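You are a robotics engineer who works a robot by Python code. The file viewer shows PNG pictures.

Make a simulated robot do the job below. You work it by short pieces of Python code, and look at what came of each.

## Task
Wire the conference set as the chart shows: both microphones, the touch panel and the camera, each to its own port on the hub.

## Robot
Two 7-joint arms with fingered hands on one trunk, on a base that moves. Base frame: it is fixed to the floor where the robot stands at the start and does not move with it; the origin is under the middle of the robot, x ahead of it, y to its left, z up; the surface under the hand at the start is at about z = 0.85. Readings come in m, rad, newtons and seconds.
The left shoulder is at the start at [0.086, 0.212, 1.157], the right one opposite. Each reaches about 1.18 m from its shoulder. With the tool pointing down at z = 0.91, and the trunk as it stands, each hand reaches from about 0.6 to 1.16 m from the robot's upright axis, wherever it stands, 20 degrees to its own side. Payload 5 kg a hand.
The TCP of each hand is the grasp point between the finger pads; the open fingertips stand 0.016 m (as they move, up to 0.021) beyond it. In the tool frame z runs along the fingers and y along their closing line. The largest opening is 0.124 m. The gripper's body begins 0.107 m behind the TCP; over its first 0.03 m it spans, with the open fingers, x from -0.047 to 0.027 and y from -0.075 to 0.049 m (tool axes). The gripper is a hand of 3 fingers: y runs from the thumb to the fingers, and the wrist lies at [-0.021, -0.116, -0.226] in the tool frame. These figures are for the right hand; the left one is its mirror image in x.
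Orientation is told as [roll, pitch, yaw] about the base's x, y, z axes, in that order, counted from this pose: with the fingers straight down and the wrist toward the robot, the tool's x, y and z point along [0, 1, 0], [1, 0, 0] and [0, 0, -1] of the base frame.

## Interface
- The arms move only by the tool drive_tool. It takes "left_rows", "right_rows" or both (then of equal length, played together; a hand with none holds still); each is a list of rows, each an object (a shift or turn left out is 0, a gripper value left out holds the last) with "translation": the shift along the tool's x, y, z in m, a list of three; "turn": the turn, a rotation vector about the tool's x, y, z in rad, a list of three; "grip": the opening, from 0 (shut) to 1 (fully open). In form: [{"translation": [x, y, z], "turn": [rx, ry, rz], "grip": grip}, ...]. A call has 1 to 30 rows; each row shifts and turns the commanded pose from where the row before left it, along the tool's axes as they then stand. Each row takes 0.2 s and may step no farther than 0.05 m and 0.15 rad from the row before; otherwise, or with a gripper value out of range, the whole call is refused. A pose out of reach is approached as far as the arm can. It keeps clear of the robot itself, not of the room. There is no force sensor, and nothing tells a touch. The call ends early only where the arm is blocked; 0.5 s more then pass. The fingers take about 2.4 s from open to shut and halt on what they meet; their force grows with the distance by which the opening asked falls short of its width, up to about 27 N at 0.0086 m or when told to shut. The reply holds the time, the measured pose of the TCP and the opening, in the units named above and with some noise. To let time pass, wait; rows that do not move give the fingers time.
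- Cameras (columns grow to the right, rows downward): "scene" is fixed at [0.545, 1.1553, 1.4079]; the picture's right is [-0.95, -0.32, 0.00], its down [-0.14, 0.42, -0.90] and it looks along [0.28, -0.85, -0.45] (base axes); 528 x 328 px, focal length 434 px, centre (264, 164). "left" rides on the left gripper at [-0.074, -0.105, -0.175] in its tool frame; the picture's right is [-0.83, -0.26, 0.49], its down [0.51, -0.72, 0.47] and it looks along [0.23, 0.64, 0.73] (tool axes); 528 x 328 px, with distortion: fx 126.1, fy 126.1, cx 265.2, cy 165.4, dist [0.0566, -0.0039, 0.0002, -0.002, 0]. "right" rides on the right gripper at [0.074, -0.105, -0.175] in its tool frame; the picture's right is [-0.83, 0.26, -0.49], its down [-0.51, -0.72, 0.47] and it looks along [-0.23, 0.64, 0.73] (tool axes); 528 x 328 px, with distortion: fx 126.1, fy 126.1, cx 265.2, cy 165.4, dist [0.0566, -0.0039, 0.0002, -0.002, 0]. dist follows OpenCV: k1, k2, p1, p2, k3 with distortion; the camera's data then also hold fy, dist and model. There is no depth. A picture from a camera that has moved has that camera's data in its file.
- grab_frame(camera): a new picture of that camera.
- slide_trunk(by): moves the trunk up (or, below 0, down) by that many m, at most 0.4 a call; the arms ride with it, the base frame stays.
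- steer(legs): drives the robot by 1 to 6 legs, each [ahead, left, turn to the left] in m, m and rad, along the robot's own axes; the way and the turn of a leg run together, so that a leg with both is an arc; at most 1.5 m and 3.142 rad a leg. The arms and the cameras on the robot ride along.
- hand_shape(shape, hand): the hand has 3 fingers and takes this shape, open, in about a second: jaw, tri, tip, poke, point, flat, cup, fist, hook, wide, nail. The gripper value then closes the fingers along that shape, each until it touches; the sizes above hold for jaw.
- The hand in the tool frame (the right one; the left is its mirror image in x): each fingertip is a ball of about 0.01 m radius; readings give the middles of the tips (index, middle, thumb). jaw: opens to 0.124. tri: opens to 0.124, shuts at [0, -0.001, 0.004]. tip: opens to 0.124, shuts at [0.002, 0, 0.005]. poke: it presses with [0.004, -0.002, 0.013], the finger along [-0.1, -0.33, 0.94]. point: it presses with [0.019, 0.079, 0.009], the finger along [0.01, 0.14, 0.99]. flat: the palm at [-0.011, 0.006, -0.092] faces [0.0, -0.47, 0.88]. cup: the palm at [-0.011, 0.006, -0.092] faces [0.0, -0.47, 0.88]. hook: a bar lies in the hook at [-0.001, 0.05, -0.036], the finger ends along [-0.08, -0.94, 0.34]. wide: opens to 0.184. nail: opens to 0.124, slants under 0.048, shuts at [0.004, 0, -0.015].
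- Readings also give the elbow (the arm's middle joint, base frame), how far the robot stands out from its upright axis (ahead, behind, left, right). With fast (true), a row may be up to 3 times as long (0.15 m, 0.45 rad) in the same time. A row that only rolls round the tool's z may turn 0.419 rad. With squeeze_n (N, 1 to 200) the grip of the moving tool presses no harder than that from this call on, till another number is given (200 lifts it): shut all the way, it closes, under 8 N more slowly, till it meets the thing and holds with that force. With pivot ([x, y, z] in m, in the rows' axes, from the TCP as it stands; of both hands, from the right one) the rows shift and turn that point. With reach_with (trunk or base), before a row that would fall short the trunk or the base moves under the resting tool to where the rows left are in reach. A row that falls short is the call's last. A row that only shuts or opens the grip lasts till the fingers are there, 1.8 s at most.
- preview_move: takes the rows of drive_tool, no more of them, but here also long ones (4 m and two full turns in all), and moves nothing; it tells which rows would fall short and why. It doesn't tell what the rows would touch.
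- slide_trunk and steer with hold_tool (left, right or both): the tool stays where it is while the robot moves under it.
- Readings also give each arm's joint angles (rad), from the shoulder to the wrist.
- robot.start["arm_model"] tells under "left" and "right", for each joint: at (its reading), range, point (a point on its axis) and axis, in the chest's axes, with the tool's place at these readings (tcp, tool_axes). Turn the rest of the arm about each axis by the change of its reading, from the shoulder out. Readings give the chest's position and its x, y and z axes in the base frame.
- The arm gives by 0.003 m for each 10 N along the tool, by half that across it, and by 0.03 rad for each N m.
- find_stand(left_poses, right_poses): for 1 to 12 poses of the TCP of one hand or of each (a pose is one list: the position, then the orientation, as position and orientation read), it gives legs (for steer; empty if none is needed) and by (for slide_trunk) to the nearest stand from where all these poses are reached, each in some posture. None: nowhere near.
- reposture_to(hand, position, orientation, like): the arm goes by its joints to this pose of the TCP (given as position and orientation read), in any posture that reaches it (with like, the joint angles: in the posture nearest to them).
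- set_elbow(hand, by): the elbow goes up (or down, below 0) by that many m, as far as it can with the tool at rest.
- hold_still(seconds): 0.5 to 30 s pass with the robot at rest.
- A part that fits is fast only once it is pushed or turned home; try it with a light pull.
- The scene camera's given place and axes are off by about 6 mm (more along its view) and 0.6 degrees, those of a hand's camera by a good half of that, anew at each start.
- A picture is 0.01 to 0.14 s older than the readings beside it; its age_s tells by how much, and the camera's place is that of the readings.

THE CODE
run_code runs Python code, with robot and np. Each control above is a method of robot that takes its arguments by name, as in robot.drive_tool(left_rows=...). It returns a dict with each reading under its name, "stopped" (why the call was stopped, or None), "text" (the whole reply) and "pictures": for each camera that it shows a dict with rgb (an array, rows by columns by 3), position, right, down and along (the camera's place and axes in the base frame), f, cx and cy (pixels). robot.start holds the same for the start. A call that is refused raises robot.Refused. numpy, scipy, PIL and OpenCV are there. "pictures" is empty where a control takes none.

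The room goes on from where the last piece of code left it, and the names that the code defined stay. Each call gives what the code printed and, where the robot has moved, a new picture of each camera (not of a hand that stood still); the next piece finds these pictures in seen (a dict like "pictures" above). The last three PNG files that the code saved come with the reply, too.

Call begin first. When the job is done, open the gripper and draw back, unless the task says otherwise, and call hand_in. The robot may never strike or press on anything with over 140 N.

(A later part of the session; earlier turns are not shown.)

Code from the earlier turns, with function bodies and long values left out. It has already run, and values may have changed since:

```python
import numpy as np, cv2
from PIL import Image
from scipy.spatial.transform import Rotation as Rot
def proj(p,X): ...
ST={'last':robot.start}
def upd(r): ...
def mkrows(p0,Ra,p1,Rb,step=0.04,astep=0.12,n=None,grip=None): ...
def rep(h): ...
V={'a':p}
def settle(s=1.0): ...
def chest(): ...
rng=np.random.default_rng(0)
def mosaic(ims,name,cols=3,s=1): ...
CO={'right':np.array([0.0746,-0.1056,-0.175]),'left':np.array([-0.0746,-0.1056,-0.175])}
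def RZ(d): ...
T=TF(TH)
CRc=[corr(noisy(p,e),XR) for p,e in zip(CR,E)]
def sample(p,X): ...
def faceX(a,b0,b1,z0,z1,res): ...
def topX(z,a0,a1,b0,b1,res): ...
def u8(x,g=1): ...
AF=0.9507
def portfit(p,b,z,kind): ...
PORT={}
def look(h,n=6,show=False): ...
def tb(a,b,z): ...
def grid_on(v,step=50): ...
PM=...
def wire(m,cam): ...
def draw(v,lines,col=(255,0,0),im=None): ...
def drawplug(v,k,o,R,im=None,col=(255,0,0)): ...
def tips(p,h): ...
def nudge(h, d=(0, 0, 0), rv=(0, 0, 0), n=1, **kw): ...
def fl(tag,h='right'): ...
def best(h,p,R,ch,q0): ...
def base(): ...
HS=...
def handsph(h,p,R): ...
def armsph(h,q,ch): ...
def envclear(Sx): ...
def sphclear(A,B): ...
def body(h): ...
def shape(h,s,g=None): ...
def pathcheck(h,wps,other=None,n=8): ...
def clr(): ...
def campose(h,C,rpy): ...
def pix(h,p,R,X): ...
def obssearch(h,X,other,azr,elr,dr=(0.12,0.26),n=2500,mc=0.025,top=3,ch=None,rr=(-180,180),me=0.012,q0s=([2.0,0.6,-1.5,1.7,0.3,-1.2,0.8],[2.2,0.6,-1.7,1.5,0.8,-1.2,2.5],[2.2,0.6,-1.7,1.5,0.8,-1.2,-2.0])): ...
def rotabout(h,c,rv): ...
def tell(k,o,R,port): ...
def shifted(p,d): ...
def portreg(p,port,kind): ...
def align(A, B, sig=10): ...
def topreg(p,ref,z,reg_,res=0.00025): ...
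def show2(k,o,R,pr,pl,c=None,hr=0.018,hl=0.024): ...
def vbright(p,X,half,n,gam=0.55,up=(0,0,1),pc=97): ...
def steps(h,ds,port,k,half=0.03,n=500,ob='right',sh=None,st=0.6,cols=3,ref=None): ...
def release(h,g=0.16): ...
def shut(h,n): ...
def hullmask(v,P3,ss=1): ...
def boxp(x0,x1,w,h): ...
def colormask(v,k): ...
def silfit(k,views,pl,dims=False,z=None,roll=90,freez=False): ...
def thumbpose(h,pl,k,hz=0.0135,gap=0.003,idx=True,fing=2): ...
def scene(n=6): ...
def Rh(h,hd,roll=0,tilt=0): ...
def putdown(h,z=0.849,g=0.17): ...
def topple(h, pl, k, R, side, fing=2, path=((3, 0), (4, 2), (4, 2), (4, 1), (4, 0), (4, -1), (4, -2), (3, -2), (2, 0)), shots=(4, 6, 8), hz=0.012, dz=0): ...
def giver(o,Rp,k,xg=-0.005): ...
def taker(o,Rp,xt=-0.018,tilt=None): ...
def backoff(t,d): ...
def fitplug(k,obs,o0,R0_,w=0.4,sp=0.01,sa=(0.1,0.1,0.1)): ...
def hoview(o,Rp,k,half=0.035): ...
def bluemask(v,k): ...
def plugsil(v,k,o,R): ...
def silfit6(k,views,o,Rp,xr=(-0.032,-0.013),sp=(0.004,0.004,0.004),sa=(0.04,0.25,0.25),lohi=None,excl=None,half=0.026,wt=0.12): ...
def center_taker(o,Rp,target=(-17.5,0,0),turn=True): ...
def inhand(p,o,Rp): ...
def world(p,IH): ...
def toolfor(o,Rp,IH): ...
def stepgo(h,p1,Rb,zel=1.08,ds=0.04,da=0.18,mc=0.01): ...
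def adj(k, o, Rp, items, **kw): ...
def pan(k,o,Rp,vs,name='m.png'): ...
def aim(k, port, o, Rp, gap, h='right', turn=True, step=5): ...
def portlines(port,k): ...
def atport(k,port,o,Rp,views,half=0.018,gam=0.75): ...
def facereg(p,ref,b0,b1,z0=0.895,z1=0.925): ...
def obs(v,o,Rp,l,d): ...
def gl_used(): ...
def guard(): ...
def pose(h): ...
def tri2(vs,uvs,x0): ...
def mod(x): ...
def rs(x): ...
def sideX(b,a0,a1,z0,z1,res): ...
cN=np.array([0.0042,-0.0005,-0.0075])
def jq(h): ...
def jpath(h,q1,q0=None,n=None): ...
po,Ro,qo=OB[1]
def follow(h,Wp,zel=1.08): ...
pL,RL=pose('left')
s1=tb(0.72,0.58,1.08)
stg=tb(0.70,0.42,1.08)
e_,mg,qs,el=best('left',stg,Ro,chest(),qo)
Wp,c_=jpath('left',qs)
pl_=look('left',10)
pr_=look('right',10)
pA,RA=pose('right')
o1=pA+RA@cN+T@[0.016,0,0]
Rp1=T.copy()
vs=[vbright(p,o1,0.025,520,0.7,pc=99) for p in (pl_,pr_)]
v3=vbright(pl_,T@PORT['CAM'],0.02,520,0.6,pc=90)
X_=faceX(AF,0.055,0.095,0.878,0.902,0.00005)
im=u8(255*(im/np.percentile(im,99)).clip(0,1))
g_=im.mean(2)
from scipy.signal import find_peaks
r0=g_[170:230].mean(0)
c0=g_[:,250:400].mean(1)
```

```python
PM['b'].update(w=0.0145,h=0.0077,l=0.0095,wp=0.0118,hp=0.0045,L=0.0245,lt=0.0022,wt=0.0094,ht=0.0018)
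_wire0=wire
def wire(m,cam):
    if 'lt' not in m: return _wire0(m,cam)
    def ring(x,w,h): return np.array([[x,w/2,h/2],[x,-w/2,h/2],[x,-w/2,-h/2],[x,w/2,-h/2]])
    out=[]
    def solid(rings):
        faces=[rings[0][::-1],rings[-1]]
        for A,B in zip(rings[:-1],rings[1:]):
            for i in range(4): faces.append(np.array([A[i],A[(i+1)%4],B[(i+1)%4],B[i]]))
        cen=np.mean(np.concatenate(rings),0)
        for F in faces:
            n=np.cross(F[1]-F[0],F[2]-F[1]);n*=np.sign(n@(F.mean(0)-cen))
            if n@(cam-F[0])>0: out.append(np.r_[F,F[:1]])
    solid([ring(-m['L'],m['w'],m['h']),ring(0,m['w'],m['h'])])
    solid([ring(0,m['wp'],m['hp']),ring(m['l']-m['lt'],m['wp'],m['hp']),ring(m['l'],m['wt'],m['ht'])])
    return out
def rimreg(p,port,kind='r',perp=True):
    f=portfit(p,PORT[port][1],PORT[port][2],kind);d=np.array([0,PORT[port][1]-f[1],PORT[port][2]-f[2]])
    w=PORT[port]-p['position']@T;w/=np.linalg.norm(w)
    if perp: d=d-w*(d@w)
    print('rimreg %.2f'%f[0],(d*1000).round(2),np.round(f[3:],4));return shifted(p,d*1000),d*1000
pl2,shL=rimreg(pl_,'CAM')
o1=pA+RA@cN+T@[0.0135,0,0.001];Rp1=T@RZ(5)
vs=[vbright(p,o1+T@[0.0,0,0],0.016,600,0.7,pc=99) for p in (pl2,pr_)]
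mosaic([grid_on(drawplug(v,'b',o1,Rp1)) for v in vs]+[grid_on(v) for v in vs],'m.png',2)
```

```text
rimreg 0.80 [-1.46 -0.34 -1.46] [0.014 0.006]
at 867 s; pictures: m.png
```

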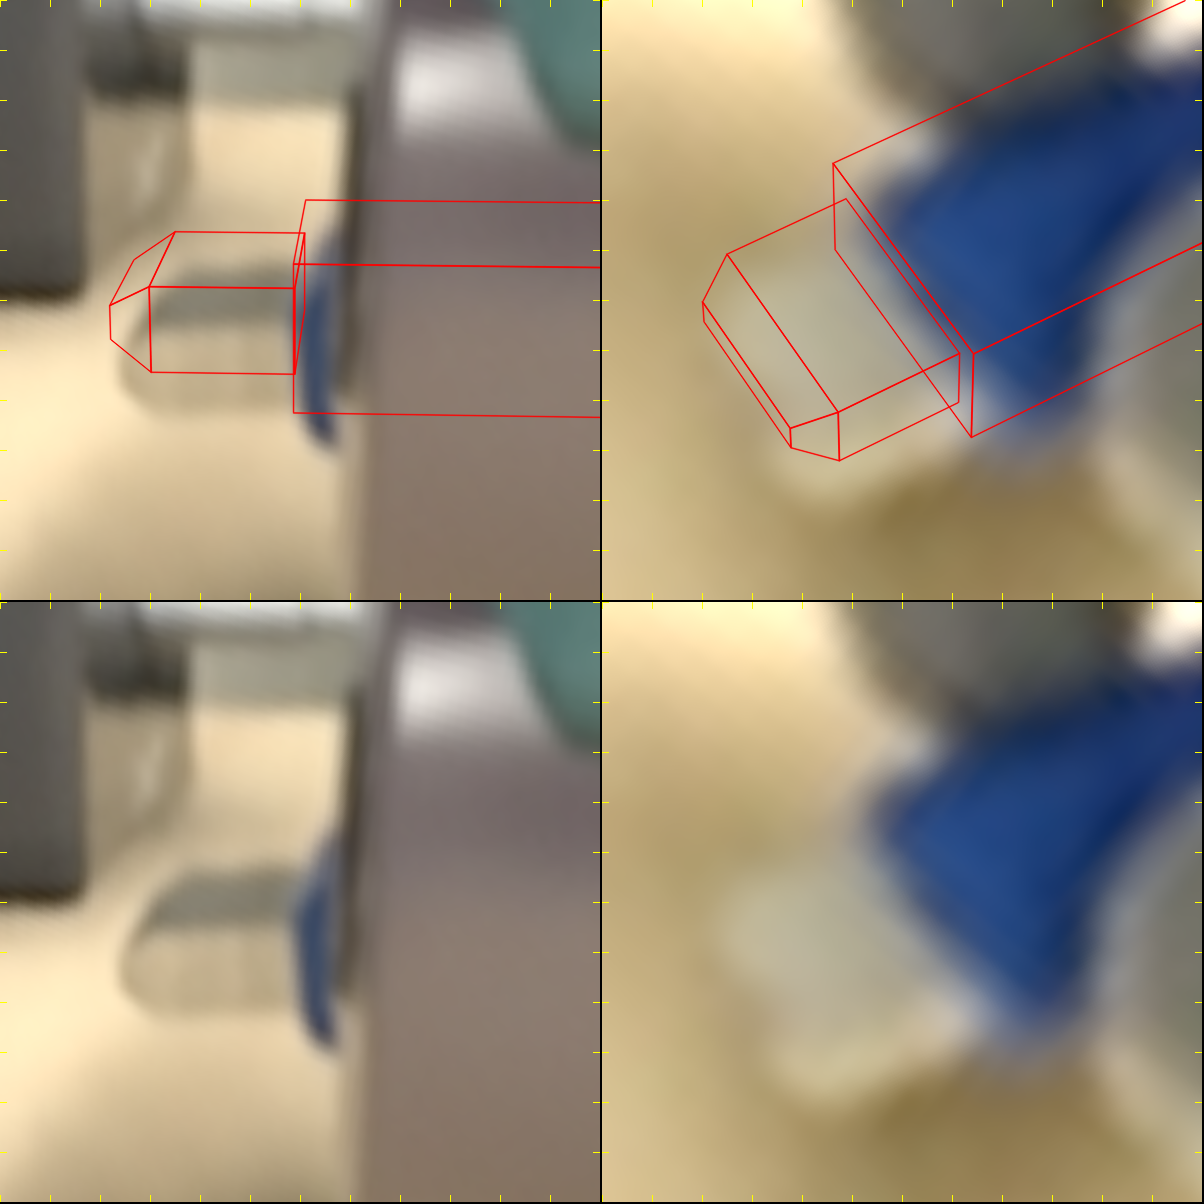

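```python
m_=PM['b'];xt=m_['l']-m_['lt'];a_,b_=m_['wp']/2,m_['hp']/2
obs=[(vs[0],[xt,a_,b_],(142,328)),(vs[0],[xt,-a_,b_],(183,273)),(vs[0],[xt,a_,-b_],(148,413)),(vs[0],[0,a_,b_],(295,321)),(vs[0],[0,a_,-b_],(300,409)),
     (vs[1],[0,-m_['w']/2,m_['h']/2],(268,205)),(vs[1],[0,m_['w']/2,-m_['h']/2],(405,462)),(vs[1],[xt,a_,-b_],(248,497)),(vs[1],[xt,-a_,b_],(150,288)),(vs[1],[-0.017,-m_['w']/2,m_['h']/2],(520,80))]
o1,Rp1=fitplug('b',[(v,l,np.array(u)) for v,l,u in obs],o1,Rp1);tell('b',o1,Rp1,'CAM')
aim('b','CAM',o1,Rp1,12);fl('','right');clr()
pl_=look('left',10);pr_=look('right',10);pl2,shL=rimreg(pl_,'CAM')
o1=T@(PORT['CAM']-[0.012+m_['l'],0,0]);Rp1=T.copy()
vs=atport('b','CAM',o1,Rp1,[pl2,pr_],half=0.02)
```

```text
res mm [ 0.32 -0.21 -0.03  0.01  0.27 -0.09 -0.    0.04 -0.09  0.03 -0.66 -0.22 -0.65  0.64  0.54 -0.   -0.06  0.2   0.48 -0.21] shift [-0.4  1.9 -1.5] rot [ 2.5  2.3 -2.1]
tip-port mm [-42.77  22.47   6.13] yaw 2.9 pitch(up) -2.3 roll 2.4
aim [ 30.9 -21.4  -7.1] [-2.4 -2.4 -2.9]
 869.6 w 0.0103 gap 31.2 [[6.1, 14.1, -15.1], [-12.7, -2.5, -71.0], [3.3, -17.0, -16.3]]
clear env L 0.017/0.040 R 0.010/0.069  LR 0.043
rimreg 0.20 [-0.81 -1.53  3.46] [0.0124 0.0108]
tip-port mm [-12.   0.   0.] yaw -0.0 pitch(up) 0.0 roll 0.0
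at 870 s; pictures: scene, right, m.png
```

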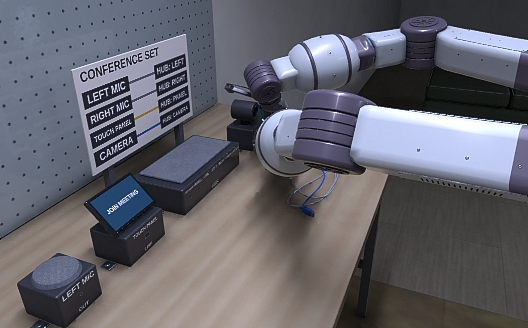

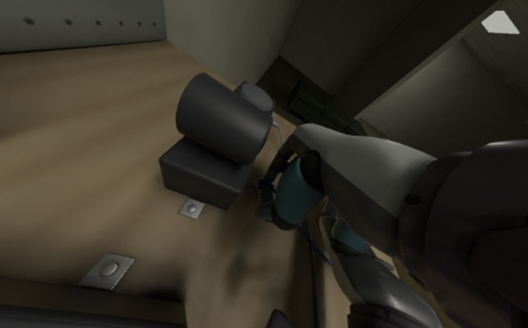

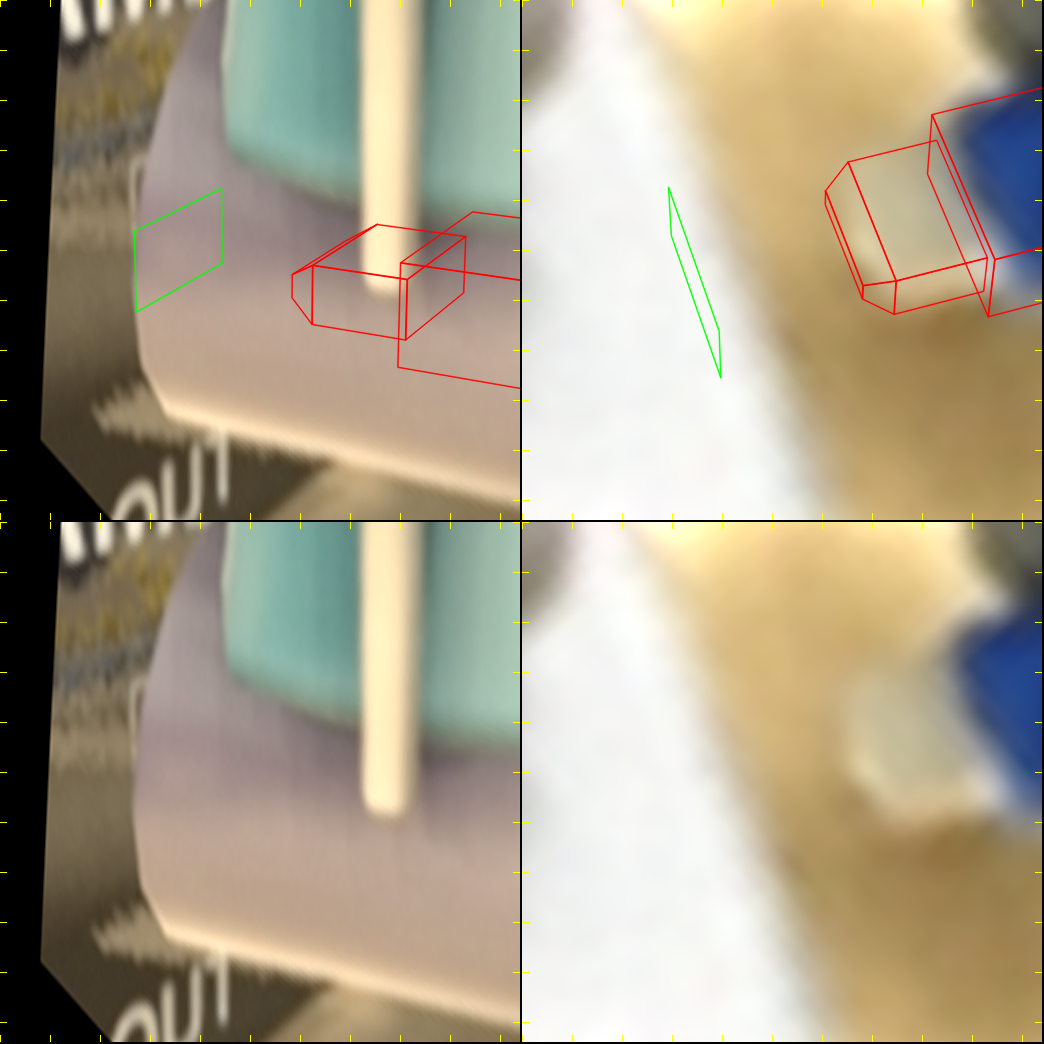

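```python
pL,RL=pose('left');CL=pL+RL@CO['left'];print(CL@T)
pA,RA=pose('right');othR=np.r_[body('right'),handsph('right',pA+T@[0.018,0,0],RA)]
res=[]
for i in range(6000):
    Cn=tb(rng.uniform(0.925,0.94),rng.uniform(0.155,0.19),rng.uniform(0.895,0.93));rv=rng.normal(0,12,3)
    Rn=Rot.from_rotvec(T@np.radians(rv)).as_matrix()@RL;pn=Cn-Rn@CO['left'];Sx=handsph('left',pn,Rn)
    ce=envclear(Sx)
    if ce<0.008: continue
    co=sphclear(Sx,othR)
    if co<0.012: continue
    uv=pix('left',pn,Rn,T@PORT['CAM'])
    uv=np.ravel(uv)[:2]
    if not(330<uv[0]<480 and 45<uv[1]<280): continue
    res.append((min(ce,co*0.7),ce,co,Cn@T,rv,uv,pn,Rn))
res.sort(key=lambda r:-r[0]);print(len(res))
for r_ in res[:8]:
    e_,mg,q_,el=best('left',r_[6],r_[7],chest(),jq('left'));As=armsph('left',q_,chest())
    print('%.3f %.3f'%r_[1:3],r_[3].round(3),r_[4].round(),r_[5].round(),'e %.4f mg %.2f arm %.3f %.3f'%(e_,mg,envclear(As),sphclear(As,othR)))
```

```text
[0.8895 0.192  0.9273]
68
0.014 0.019 [0.939 0.159 0.905] [-10.   3. -16.] [444.  65.] e 0.0000 mg 0.26 arm 0.007 0.039
0.014 0.018 [0.939 0.158 0.899] [-12.   9. -19.] [477.  70.] e 0.0000 mg 0.26 arm 0.004 0.040
0.014 0.018 [0.927 0.164 0.913] [ -7.   6. -11.] [461.  59.] e 0.0000 mg 0.30 arm 0.024 0.039
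0.016 0.017 [0.931 0.16  0.907] [  7.  14. -14.] [476. 146.] e 0.0000 mg 0.25 arm 0.022 0.022
0.012 0.018 [0.93  0.164 0.907] [-7.  2. -8.] [416.  86.] e 0.0000 mg 0.29 arm 0.013 0.039
0.012 0.018 [0.926 0.166 0.912] [ 5.  9. -7.] [434. 126.] e 0.0000 mg 0.28 arm 0.039 0.029
0.012 0.017 [0.929 0.162 0.913] [ -4.   1. -10.] [433.  73.] e 0.0000 mg 0.29 arm 0.023 0.038
0.013 0.016 [0.927 0.162 0.914] [-11.  -4.  -4.] [395.  53.] e 0.0000 mg 0.30 arm 0.008 0.039
at 870 s; pictures: none, as the robot has not moved
```

```python
pn,Rn=res[3][6],res[3][7];print(pathcheck('left',[(pn,Rn)]))
stepgo('left',pn,Rn,zel=1.1,ds=0.015,da=0.08,mc=0.008);clr();fl('','right')
pl_=look('left',10);pr_=look('right',10);print(pl_['position']@T)
pl2,shL=rimreg(pl_,'CAM')
vs=atport('b','CAM',o1,Rp1,[pl2,pr_],half=0.02)
```

```text
path hand/arm/other/err [[0.011, 0.022, 0.02, 0.0]]
[[0.011  0.0216 0.0195 0.    ]]
left [ 0.785  -0.0606  0.9497] [ 123.    43.5 -167.8] w 0.0193 elb [0.6256 0.489  1.1134] q [2.075, -0.103, -2.07, 0.813, -2.798, -1.225, 1.845]
clear env L 0.015/0.021 R 0.010/0.068  LR 0.017
 874.7 w 0.0103 gap 31.2 [[6.1, 14.1, -15.1], [-12.7, -2.5, -71.0], [3.3, -17.0, -16.3]]
[0.9268 0.1574 0.9051]
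Traceback (most recent call last):
  File "code133", line 4, in <module>
    pl2,shL=rimreg(pl_,'CAM')
            ~~~~~~^^^^^^^^^^^
  File "code130", line 19, in rimreg
    f=portfit(p,PORT[port][1],PORT[port][2],kind);d=np.array([0,PORT[port][1]-f[1],PORT[port][2]-f[2]])
                                                                              ~^^^
TypeError: 'NoneType' object is not subscriptable
at 875 s; pictures: scene, left
```

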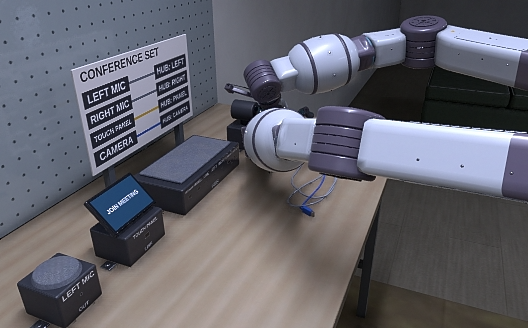

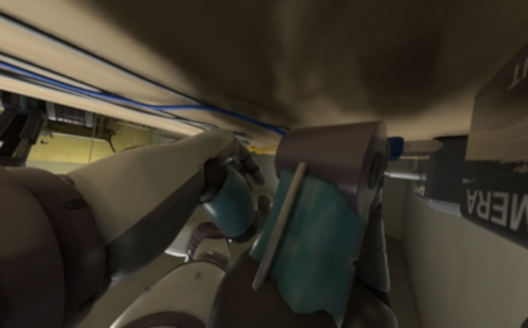

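```python
def camvar(p,dC,rv):
    Q=Rot.from_rotvec(T@np.radians(rv)).as_matrix();q=dict(p);q['position']=p['position']+T@np.array(dC)
    for k in ('right','down','along'): q[k]=Q@p[k]
    return q,Q
def obsadj(h,p,X,oth,box,umax=455,n=5000,sd=7,ce0=0.008,co0=0.010,top=6,vr=(40,290)):
    pL,RL=pose(h);C0=p['position'];res=[]
    for i in range(n):
        Cn=np.array([rng.uniform(*r) for r in box]);rv=rng.normal(0,sd,3);dC=Cn-C0@T
        q,Q=camvar(p,dC,rv);uv=proj(q,X)[0]
        if not(abs(uv[0]-265)<umax-265 and vr[0]<uv[1]<vr[1]): continue
        Rn=Q@RL;pn=q['position']+Q@(pL-C0);Sx=handsph(h,pn,Rn);ce=envclear(Sx)
        if ce<ce0: continue
        co=sphclear(Sx,oth)
        if co>co0: res.append((min(ce,co*0.8),ce,co,Cn,rv,uv,pn,Rn))
    res.sort(key=lambda r:-r[0]);out=[];print(len(res))
    for r_ in res[:40]:
        e_,mg,q_,el=best(h,r_[6],r_[7],chest(),jq(h));As=armsph(h,q_,chest())
        if e_>0.002 or envclear(As)<0.012 or sphclear(As,oth)<0.012: continue
        out.append(r_[6:]);print('%.3f %.3f'%r_[1:3],r_[3].round(3),r_[4].round(),r_[5].round(),'mg %.2f arm %.3f %.3f'%(mg,envclear(As),sphclear(As,oth)))
        if len(out)>=top: break
    return out
print(proj(pl_,T@PORT['CAM']))
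OA=obsadj('left',pl_,T@PORT['CAM'],othR,[(0.924,0.935),(0.157,0.18),(0.90,0.92)],umax=460,n=12000)
```

```text
[[510.1439 146.4473]]
149
0.013 0.018 [0.929 0.158 0.906] [-13.  -8.   3.] [458.  85.] mg 0.28 arm 0.021 0.035
0.013 0.016 [0.932 0.158 0.905] [-14.  -7.   2.] [460.  82.] mg 0.27 arm 0.020 0.035
0.013 0.016 [0.924 0.159 0.918] [ 1. -7.  7.] [446. 115.] mg 0.27 arm 0.039 0.019
0.013 0.015 [0.924 0.159 0.917] [ 4. -5.  7.] [449. 130.] mg 0.26 arm 0.039 0.014
0.012 0.015 [0.929 0.159 0.901] [-7. -4.  4.] [453. 125.] mg 0.27 arm 0.024 0.031
0.012 0.017 [0.928 0.16  0.915] [-6. -8.  3.] [460.  90.] mg 0.27 arm 0.027 0.029
at 875 s; pictures: none, as the robot has not moved
```

```python
pn,Rn=OA[4];stepgo('left',pn,Rn,zel=1.05,ds=0.015,da=0.06,mc=0.008);clr();fl('','right')
pl_=look('left',10);pr_=look('right',10);print(pl_['position']@T)
try: pl2,shL=rimreg(pl_,'CAM')
except Exception as e_: print(e_);pl2=pl_
vs=atport('b','CAM',o1,Rp1,[pl2,pr_],half=0.02)
```

```text
left [ 0.7953 -0.0652  0.956 ] [ 134.    44.7 -155.5] w 0.0193 elb [0.6291 0.4948 1.0877] q [2.016, -0.073, -1.962, 0.833, -2.829, -1.141, 1.721]
clear env L 0.013/0.026 R 0.010/0.069  LR 0.014
 878.1 w 0.0103 gap 31.2 [[6.1, 14.1, -15.1], [-12.7, -2.5, -71.0], [3.3, -17.0, -16.3]]
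[0.9309 0.1588 0.9042]
rimreg 0.34 [ 0.15  0.14 -0.62] [0.0144 0.0052]
tip-port mm [-12.   0.   0.] yaw -0.0 pitch(up) 0.0 roll 0.0
at 878 s; pictures: scene, left, m.png
```

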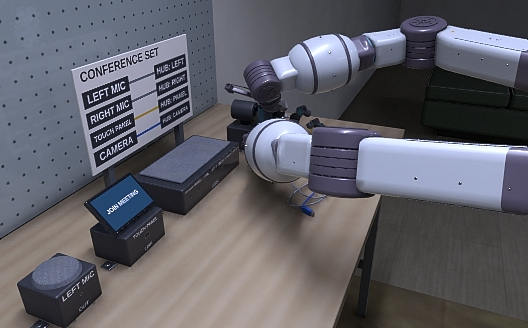

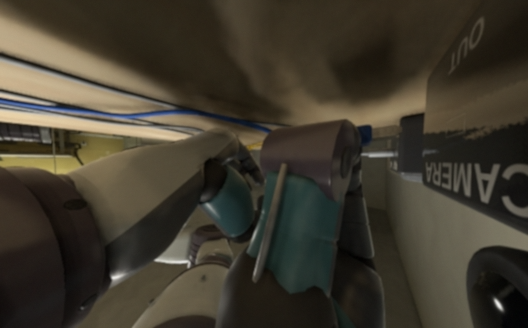

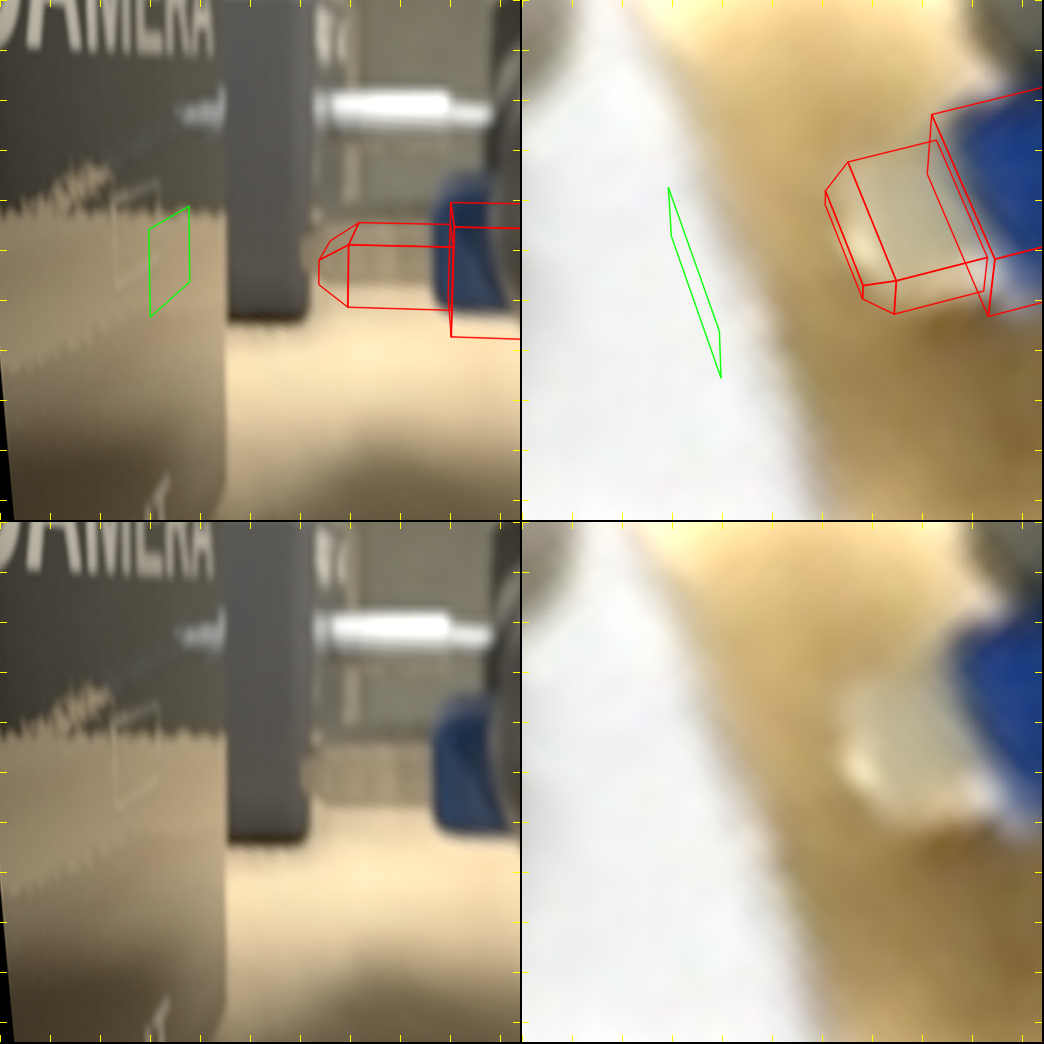

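```python
def ticks(im,xs,ys,col=(255,0,0)):
    im=im.copy()
    for x in xs: im[::5,int(round(x))]=col
    for y in ys: im[int(round(y)),::5]=col
    return im
def nb(im,pc=99,gam=0.7): return u8(255*(im.clip(0)/np.percentile(im,pc)).clip(0,1)**gam)
Xf=faceX(AF,0.013,0.133,0.85,0.94,0.0002)
imf=ticks(nb(sample(CRc[14],Xf),90),[(0.133-b)/0.0002 for b in (0.118,0.073,0.028)],[(0.94-z)/0.0002 for z in (0.92,0.889)])
Xt=topX(0.92,0.92,1.01,0.013,0.133,0.0002)
imt=ticks(nb(sample(pr_,Xt),97),[(0.133-b)/0.0002 for b in (0.118,0.073,0.028)],[(1.01-AF)/0.0002])
mosaic([imf,imt],'m.png',2);print(CRc[14]['position']@T,pr_['position']@T)
```

```text
[0.8103 0.0875 0.9814] [0.9777 0.1831 1.052 ]
at 878 s; pictures: m.png
```

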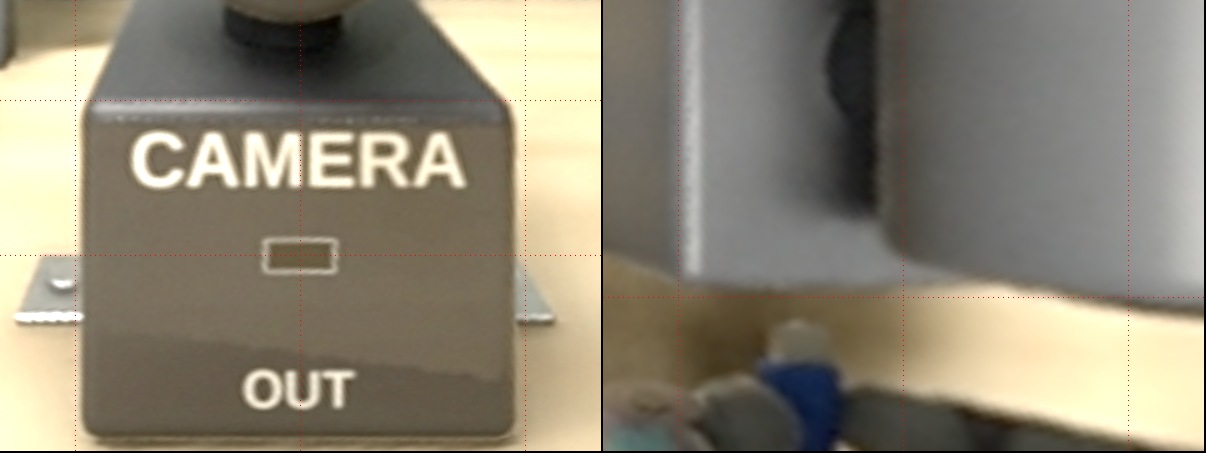

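```python
shL=shL+np.array([-2.55,-0.55,-2.1])
BXc=np.array([[AF,0.1165,0.851],[AF,0.1165,0.918],[AF,0.030,0.918]])
boxL=[np.array([[1.03,0.1165,0.851],[AF,0.1165,0.851],[AF,0.1165,0.918],[1.03,0.1165,0.918]])@T.T,np.array([[AF,0.1165,0.918],[AF,0.03,0.918]])@T.T]
nudge('right',[8,0,0.2],n=3);settle(1.2);fl('','right')
pl_=look('left',12);pr_=look('right',12);pl2=shifted(pl_,shL)
o1=T@(PORT['CAM']-[0.005+m_['l'],0,0])
vl=vbright(pl2,T@(PORT['CAM']-[0.002,0,0]),0.02,640,0.8,pc=95)
vr=vbright(pr_,T@(PORT['CAM']+[0.0,0.012,0]),0.045,640,0.7,pc=97)
mosaic([grid_on(draw(vl,portlines('CAM','b'),(0,255,0),drawplug(vl,'b',o1,T))),grid_on(draw(vr,boxL,(0,255,0),drawplug(vr,'b',o1,T))),grid_on(vl),grid_on(vr)],'m.png',2)
```

```text
880.1 w 0.0104 gap 31.7 [[6.1, 14.1, -15.1], [-12.7, -2.5, -71.0], [2.3, -17.3, -17.4]]
at 880 s; pictures: scene, right, m.png
```

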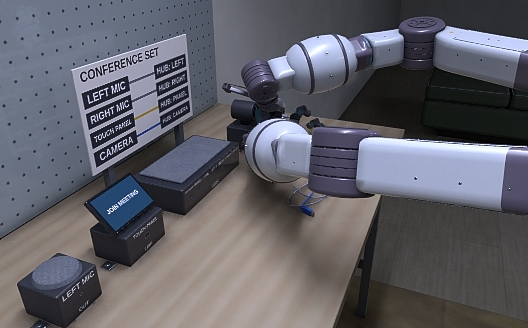

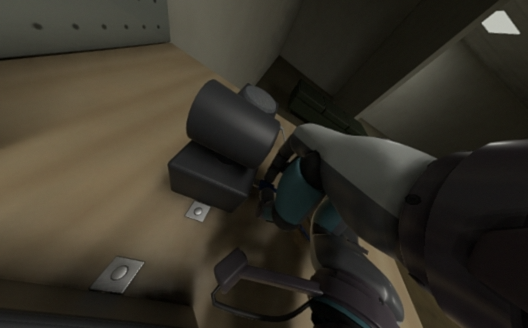

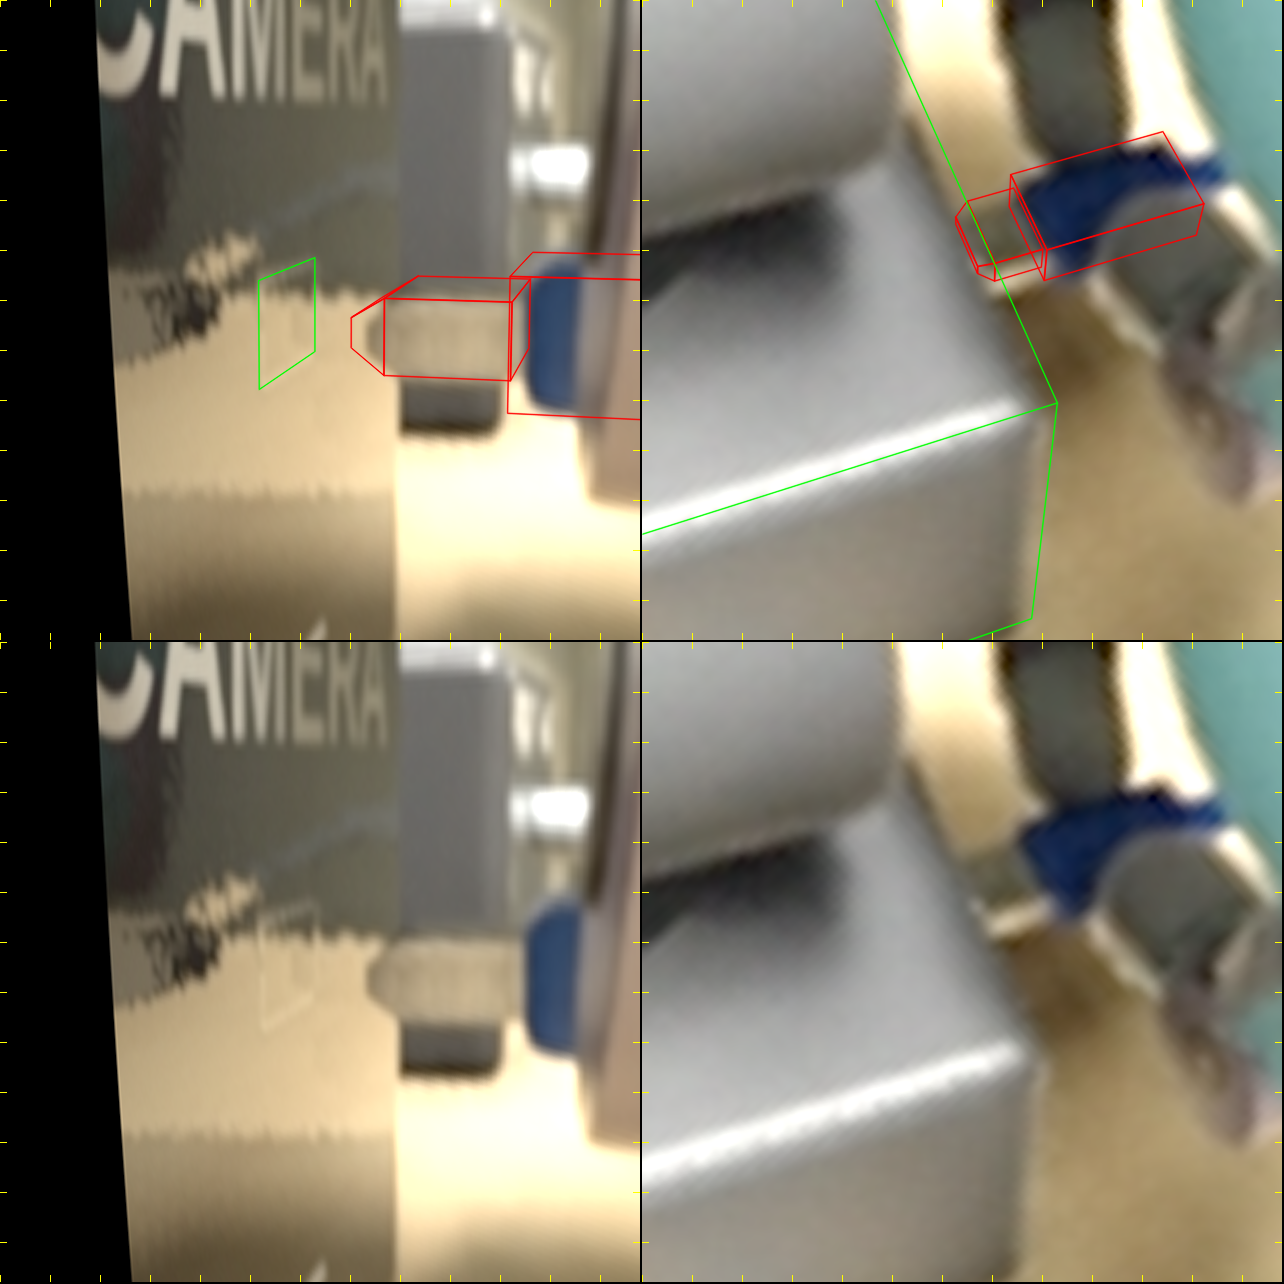

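```python
Xt=topX(0.853,0.965,1.025,0.105,0.155,0.000125)
refs=[CRc[14],CRc[13],pr_]
ims=[ticks(nb(sample(p,Xt),99.5),[(0.155-b)/0.000125 for b in (0.15,0.14,0.13,0.1165)],[(1.025-a)/0.000125 for a in (0.98,0.99,1.0,1.01)]) for p in refs]
mosaic(ims,'m.png',3);print([(p['position']@T).round(3) for p in refs])
```

```text
[array([0.81 , 0.087, 0.981]), array([0.8  , 0.198, 0.985]), array([0.986, 0.183, 1.051])]
at 880 s; pictures: m.png
```

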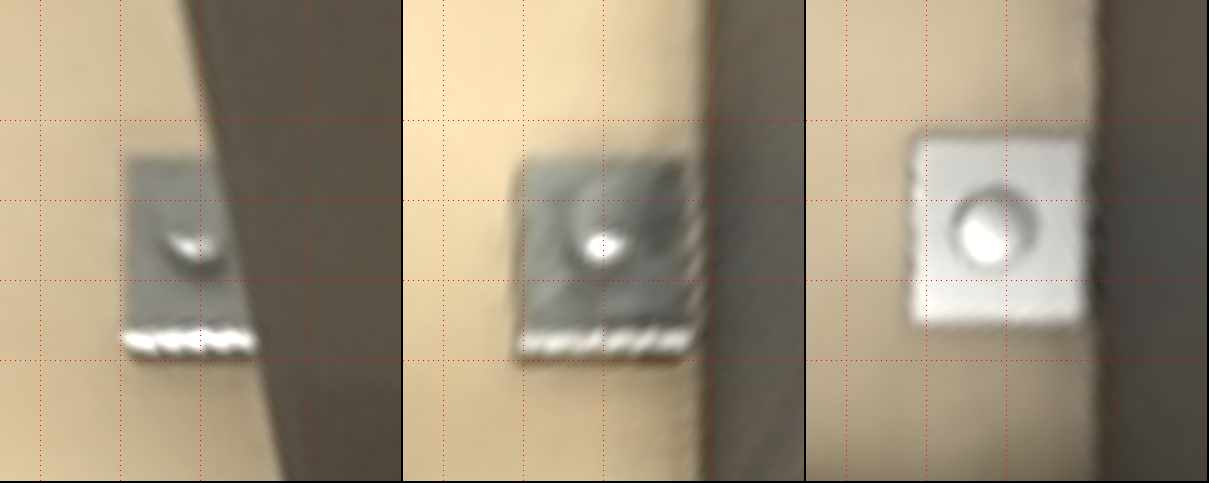

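```python
def steps2(h,ds,port,k,ob,sh,half=0.018,n=520,cols=2,st=0.6,cx=0.006,pc=95):
    ims=[];M0=pose(h)[0];cum=np.zeros(3);X=T@PORT[port];f0=np.array(ST['last'][h+'_fingertips'])
    for d in ds:
        if callable(d): d()
        else: nudge(h,d,n=max(1,int(np.linalg.norm(d)/2.5)));cum+=d
        P=[]
        for i in range(2): settle(max(0.5,st));P.append(pose(h)[0])
        R=pose(h)[1];f=np.array(ST['last'][h+'_fingertips'])
        print(cum,'lag',((np.mean(P,0)-M0)@T*1000-cum).round(1),'w',ST['last'][h+'_grip_width'],'idx/thumb moved',(((f-f0)@R.T@T)[[0,2]]*1000).round(1).tolist(),'i-t',((f[0]-f[2])@R.T@T*1000).round(1))
        p=shifted(look(ob,8),sh);V['last']=p
        v=vbright(p,X-T@[cx,0,0],half,n,0.8,pc=pc);im=draw(v,portlines(port,k),(0,255,0));m=PM[k]
        rr=m.get('r',m.get('h',0)/2);sy=np.sign((p['position']-X)@T[:,1])*m.get('w',0)/2
        draw(v,[np.array([X+T@[x,sy,-rr-0.001],X+T@[x,sy,-rr-0.002-0.0015*(abs(x*1000)%5<0.01)]]) for x in -np.arange(0,16)/1000],(255,0,0),im)
        draw(v,[np.array([X+T@[0.0,sy*0.8,z],X+T@[-0.016,sy*0.8,z]]) for z in (0,)],(0,255,255),im)
        ims.append(im)
    mosaic(ims,'m.png',min(cols,len(ims)))
steps2('right',[lambda: shut('right',12),[3.5,-0.5,0.1]],'CAM','b','left',shL)
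```

```text
[0. 0. 0.] lag [0. 0. 0.] w 0.01 idx/thumb moved [[0.2, -0.3, -0.9], [0.2, -0.7, -0.5]] i-t [  2.4 -31.1  -1.1]
[ 3.5 -0.5  0.1] lag [-1.3  0.1  0.4] w 0.0093 idx/thumb moved [[0.2, -0.3, -0.9], [1.8, -0.4, -1.3]] i-t [  0.9 -31.4  -0.2]
at 884 s; pictures: scene, right, m.png
```

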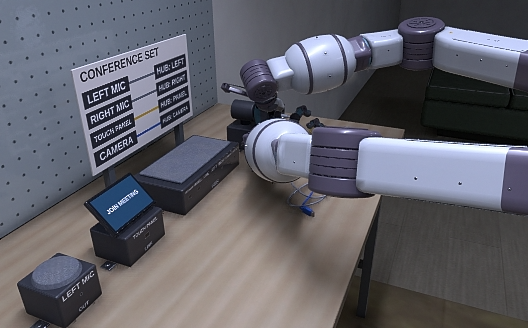

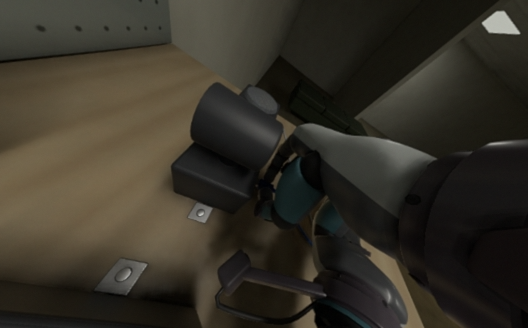

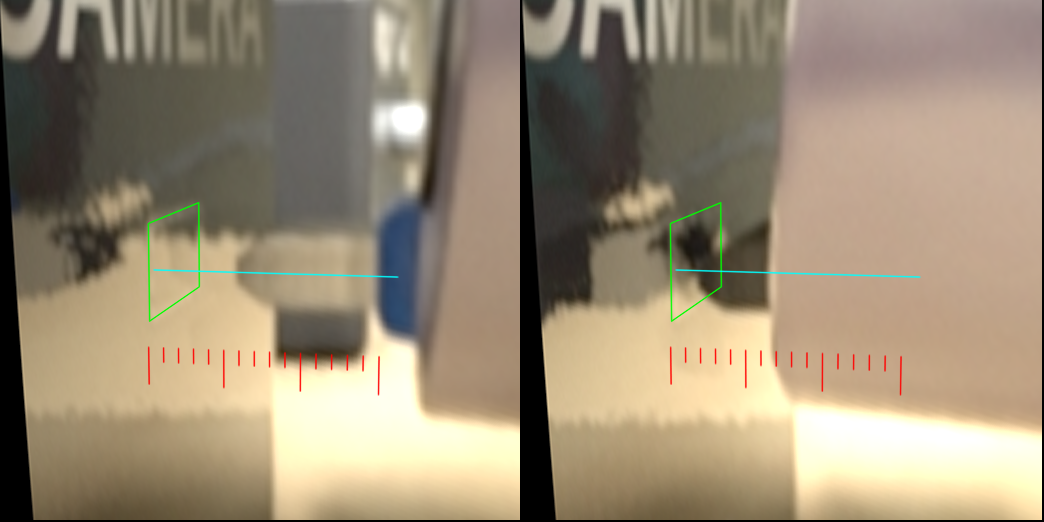

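```python
def push(h,ds,port,k,ob=None,sh=None,lim=2.5,half=0.03,n=400,cols=3,pc=97):
    ims=[];P=[]
    for i in range(2): settle(0.5);P.append(pose(h)[0])
    M0=np.mean(P,0);cum=np.zeros(3);X=T@PORT[port];f0=np.array(ST['last'][h+'_fingertips']);ob=ob or h
    for d in ds:
        if callable(d): d()
        else: nudge(h,d,n=max(1,int(np.linalg.norm(d)/2.5)));cum+=d
        P=[]
        for i in range(2): settle(0.5);P.append(pose(h)[0])
        R=pose(h)[1];f=np.array(ST['last'][h+'_fingertips']);mv=((f-f0)@R.T@T)[[0,2]]*1000
        print(cum,'lag',((np.mean(P,0)-M0)@T*1000-cum).round(1),'w',ST['last'][h+'_grip_width'],'idx/thumb moved',mv.round(1).tolist(),'i-t',((f[0]-f[2])@R.T@T*1000).round(1))
        p=look(ob,8)
        if sh is not None: p=shifted(p,sh)
        V['last']=p;v=vbright(p,X-T@[0.01,0,0],half,n,0.7,pc=pc);ims.append(drawplug(v,k,X,T,None,(255,60,60)))
        if np.abs(mv).max()>lim: print('fingers give: stop');break
    mosaic(ims,'m.png',min(cols,len(ims)))
push('right',[[2,0,0],[2,0,0],[2,0,0]],'CAM','b',sh=[-2.0,-2.1,0],lim=2.2)
```

```text
[2. 0. 0.] lag [ 0.8  1.2 -0.2] w 0.0091 idx/thumb moved [[0.0, 0.0, 0.0], [0.0, 0.0, 0.0]] i-t [  0.8 -31.4  -0.2]
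[4. 0. 0.] lag [-0.1  0.1  0.2] w 0.0091 idx/thumb moved [[0.0, 0.0, 0.0], [0.0, 0.0, 0.0]] i-t [  0.8 -31.4  -0.2]
[6. 0. 0.] lag [-0.5 -0.   0.7] w 0.01 idx/thumb moved [[0.0, 0.0, 0.0], [-1.0, 0.3, -0.1]] i-t [  1.9 -31.8  -0.2]
at 890 s; pictures: scene, right, m.png
```

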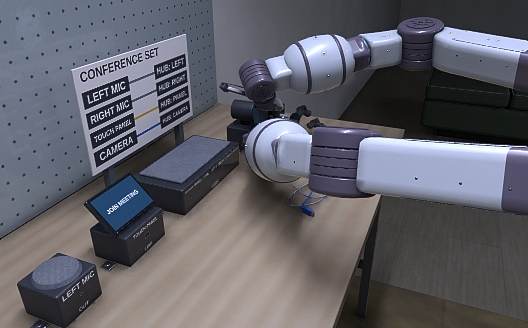

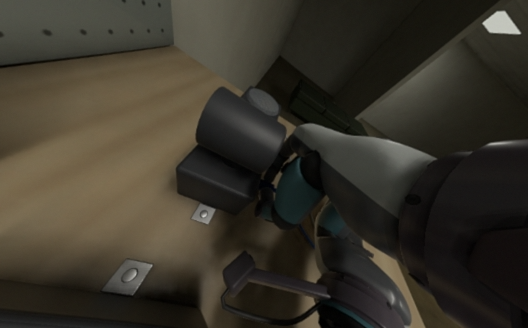

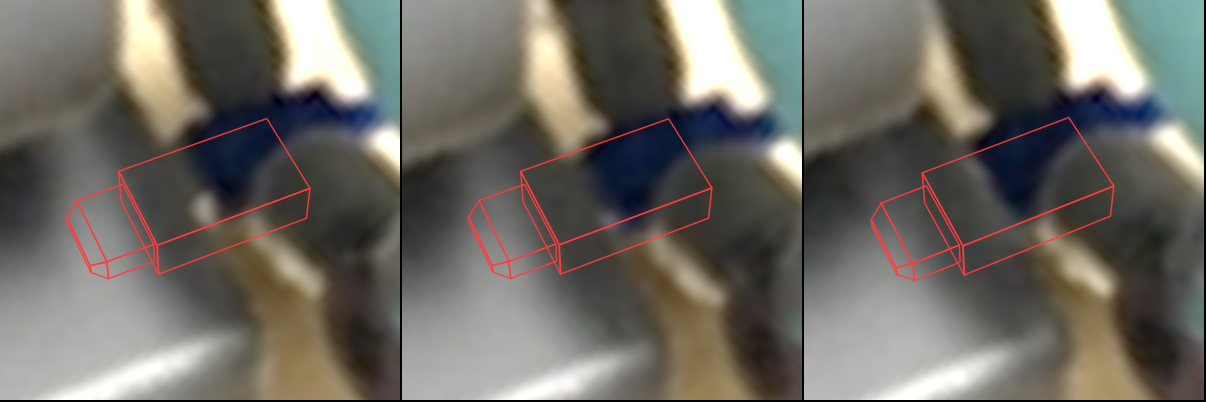

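```python
push('right',[[1.5,0,-0.3],[1.5,0,0],[1.5,0,0]],'CAM','b',sh=[-2.0,-2.1,0],lim=2.0)
pl_=shifted(look('left',8),shL);Image.fromarray(nb(pl_['rgb'].astype(float),97)).resize((1056,656)).save('l.png')
```

```text
[ 1.5  0.  -0.3] lag [-0.2  0.3 -0.3] w 0.01 idx/thumb moved [[0.0, 0.0, 0.0], [0.0, 0.0, 0.0]] i-t [  1.9 -31.8  -0.2]
[ 3.   0.  -0.3] lag [-0.7  0.8  0.2] w 0.0101 idx/thumb moved [[0.0, 0.0, 0.0], [0.1, 0.6, 1.2]] i-t [  1.9 -32.3  -1.3]
[ 4.5  0.  -0.3] lag [-1.7 -0.1 -0. ] w 0.0096 idx/thumb moved [[0.0, 0.0, 0.0], [0.4, -0.2, -0.3]] i-t [  1.5 -31.5   0.1]
at 896 s; pictures: scene, m.png, l.png
```

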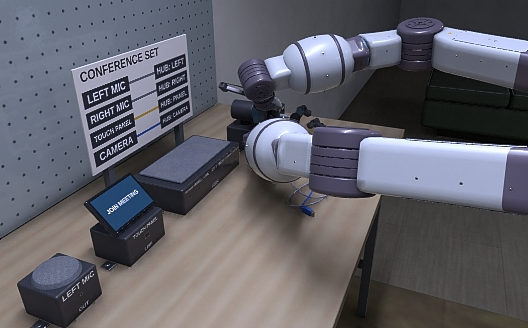

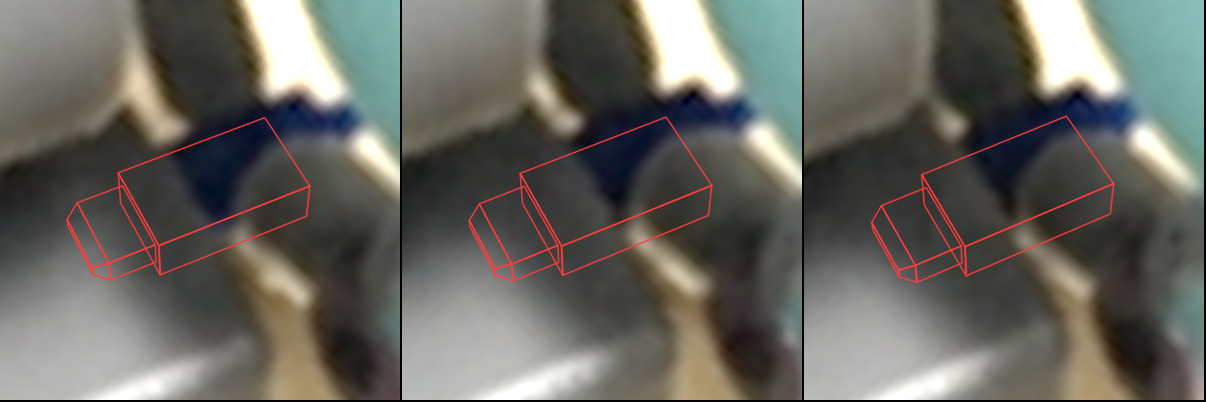

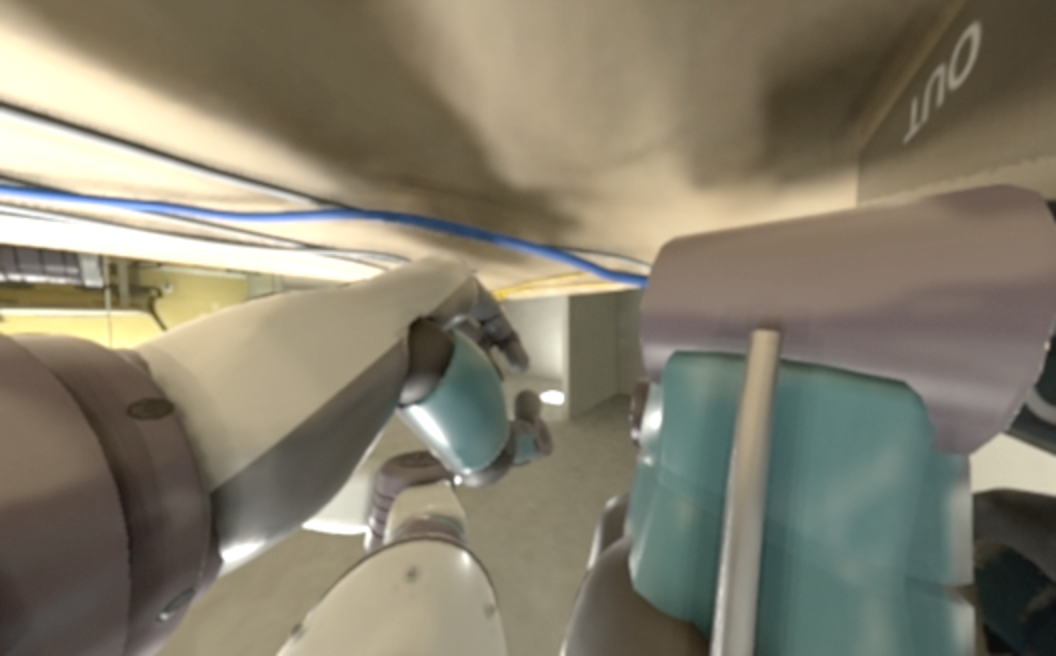

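```python
TABREF=shifted(pr_,[-2.3,-2.1,0])
def tabreg(p,ref,reg_,z=0.853):
    return topreg(p,ref,z,reg_,res=0.0002)
prn=tabreg(look('right',14),TABREF,(0.970,1.022,0.120,0.155));X=T@PORT['CAM']
v=vbright(prn,X-T@[0.012,0,0],0.032,640,0.6,pc=97);v0=vbright(TABREF,X-T@[0.012,0,0],0.032,640,0.6,pc=97)
im=drawplug(v,'b',X,T);tp=tips(prn,'right');print(((tp-X)@T*1000).round(1))
mosaic([grid_on(draw(v,boxL,(0,255,0),im)),grid_on(draw(v0,boxL,(0,255,0),drawplug(v0,'b',X-T@[0.0155,0,0],T)))],'m.png',2)
```

```text
topreg 0.98 [-3.18  0.84  0.  ]
[[-15.7 -17.1   7.6]
 [-36.9   3.3  62.4]
 [-17.2  14.5   7.5]]
at 896 s; pictures: m.png
```

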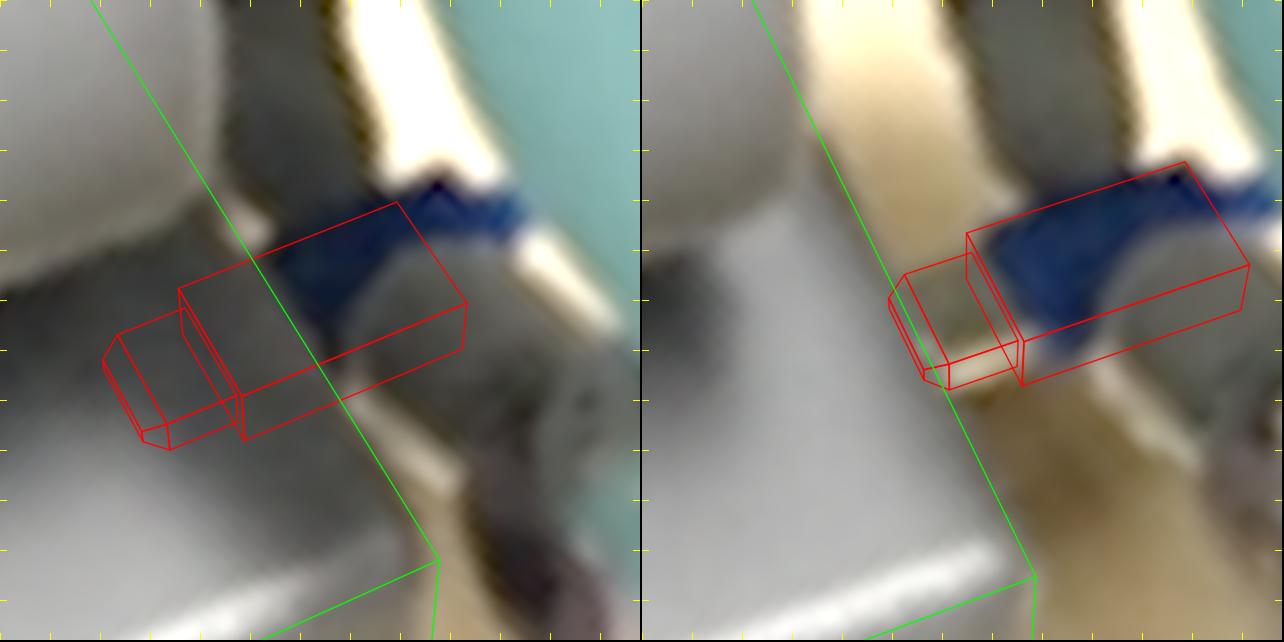

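```python
nudge('left',[0,22,3],n=4);settle(0.6);clr()
nudge('right',[-1.0,0,0]);settle(0.6)
release('right',0.20);fl('','right')
prn=tabreg(look('right',10),TABREF,(0.970,1.022,0.120,0.155))
v=vbright(prn,X-T@[0.012,0,0],0.032,520,0.6,pc=97)
pl_=look('left',8);v2=vbright(pl_,X-T@[0.012,0,0],0.032,520,0.7,pc=97)
mosaic([grid_on(drawplug(v,'b',X-T@[0.0055,0,0],T)),v2],'m.png',2)
```

```text
clear env L -0.007/0.027 R -0.002/0.058  LR 0.035
 902.8 w 0.0265 gap 47.5 [[3.7, 23.6, -14.2], [-13.5, -4.1, -56.7], [0.9, -23.8, -16.5]]
topreg 0.96 [-2.39 -0.74  0.  ]
at 903 s; pictures: scene, right, left, m.png
```

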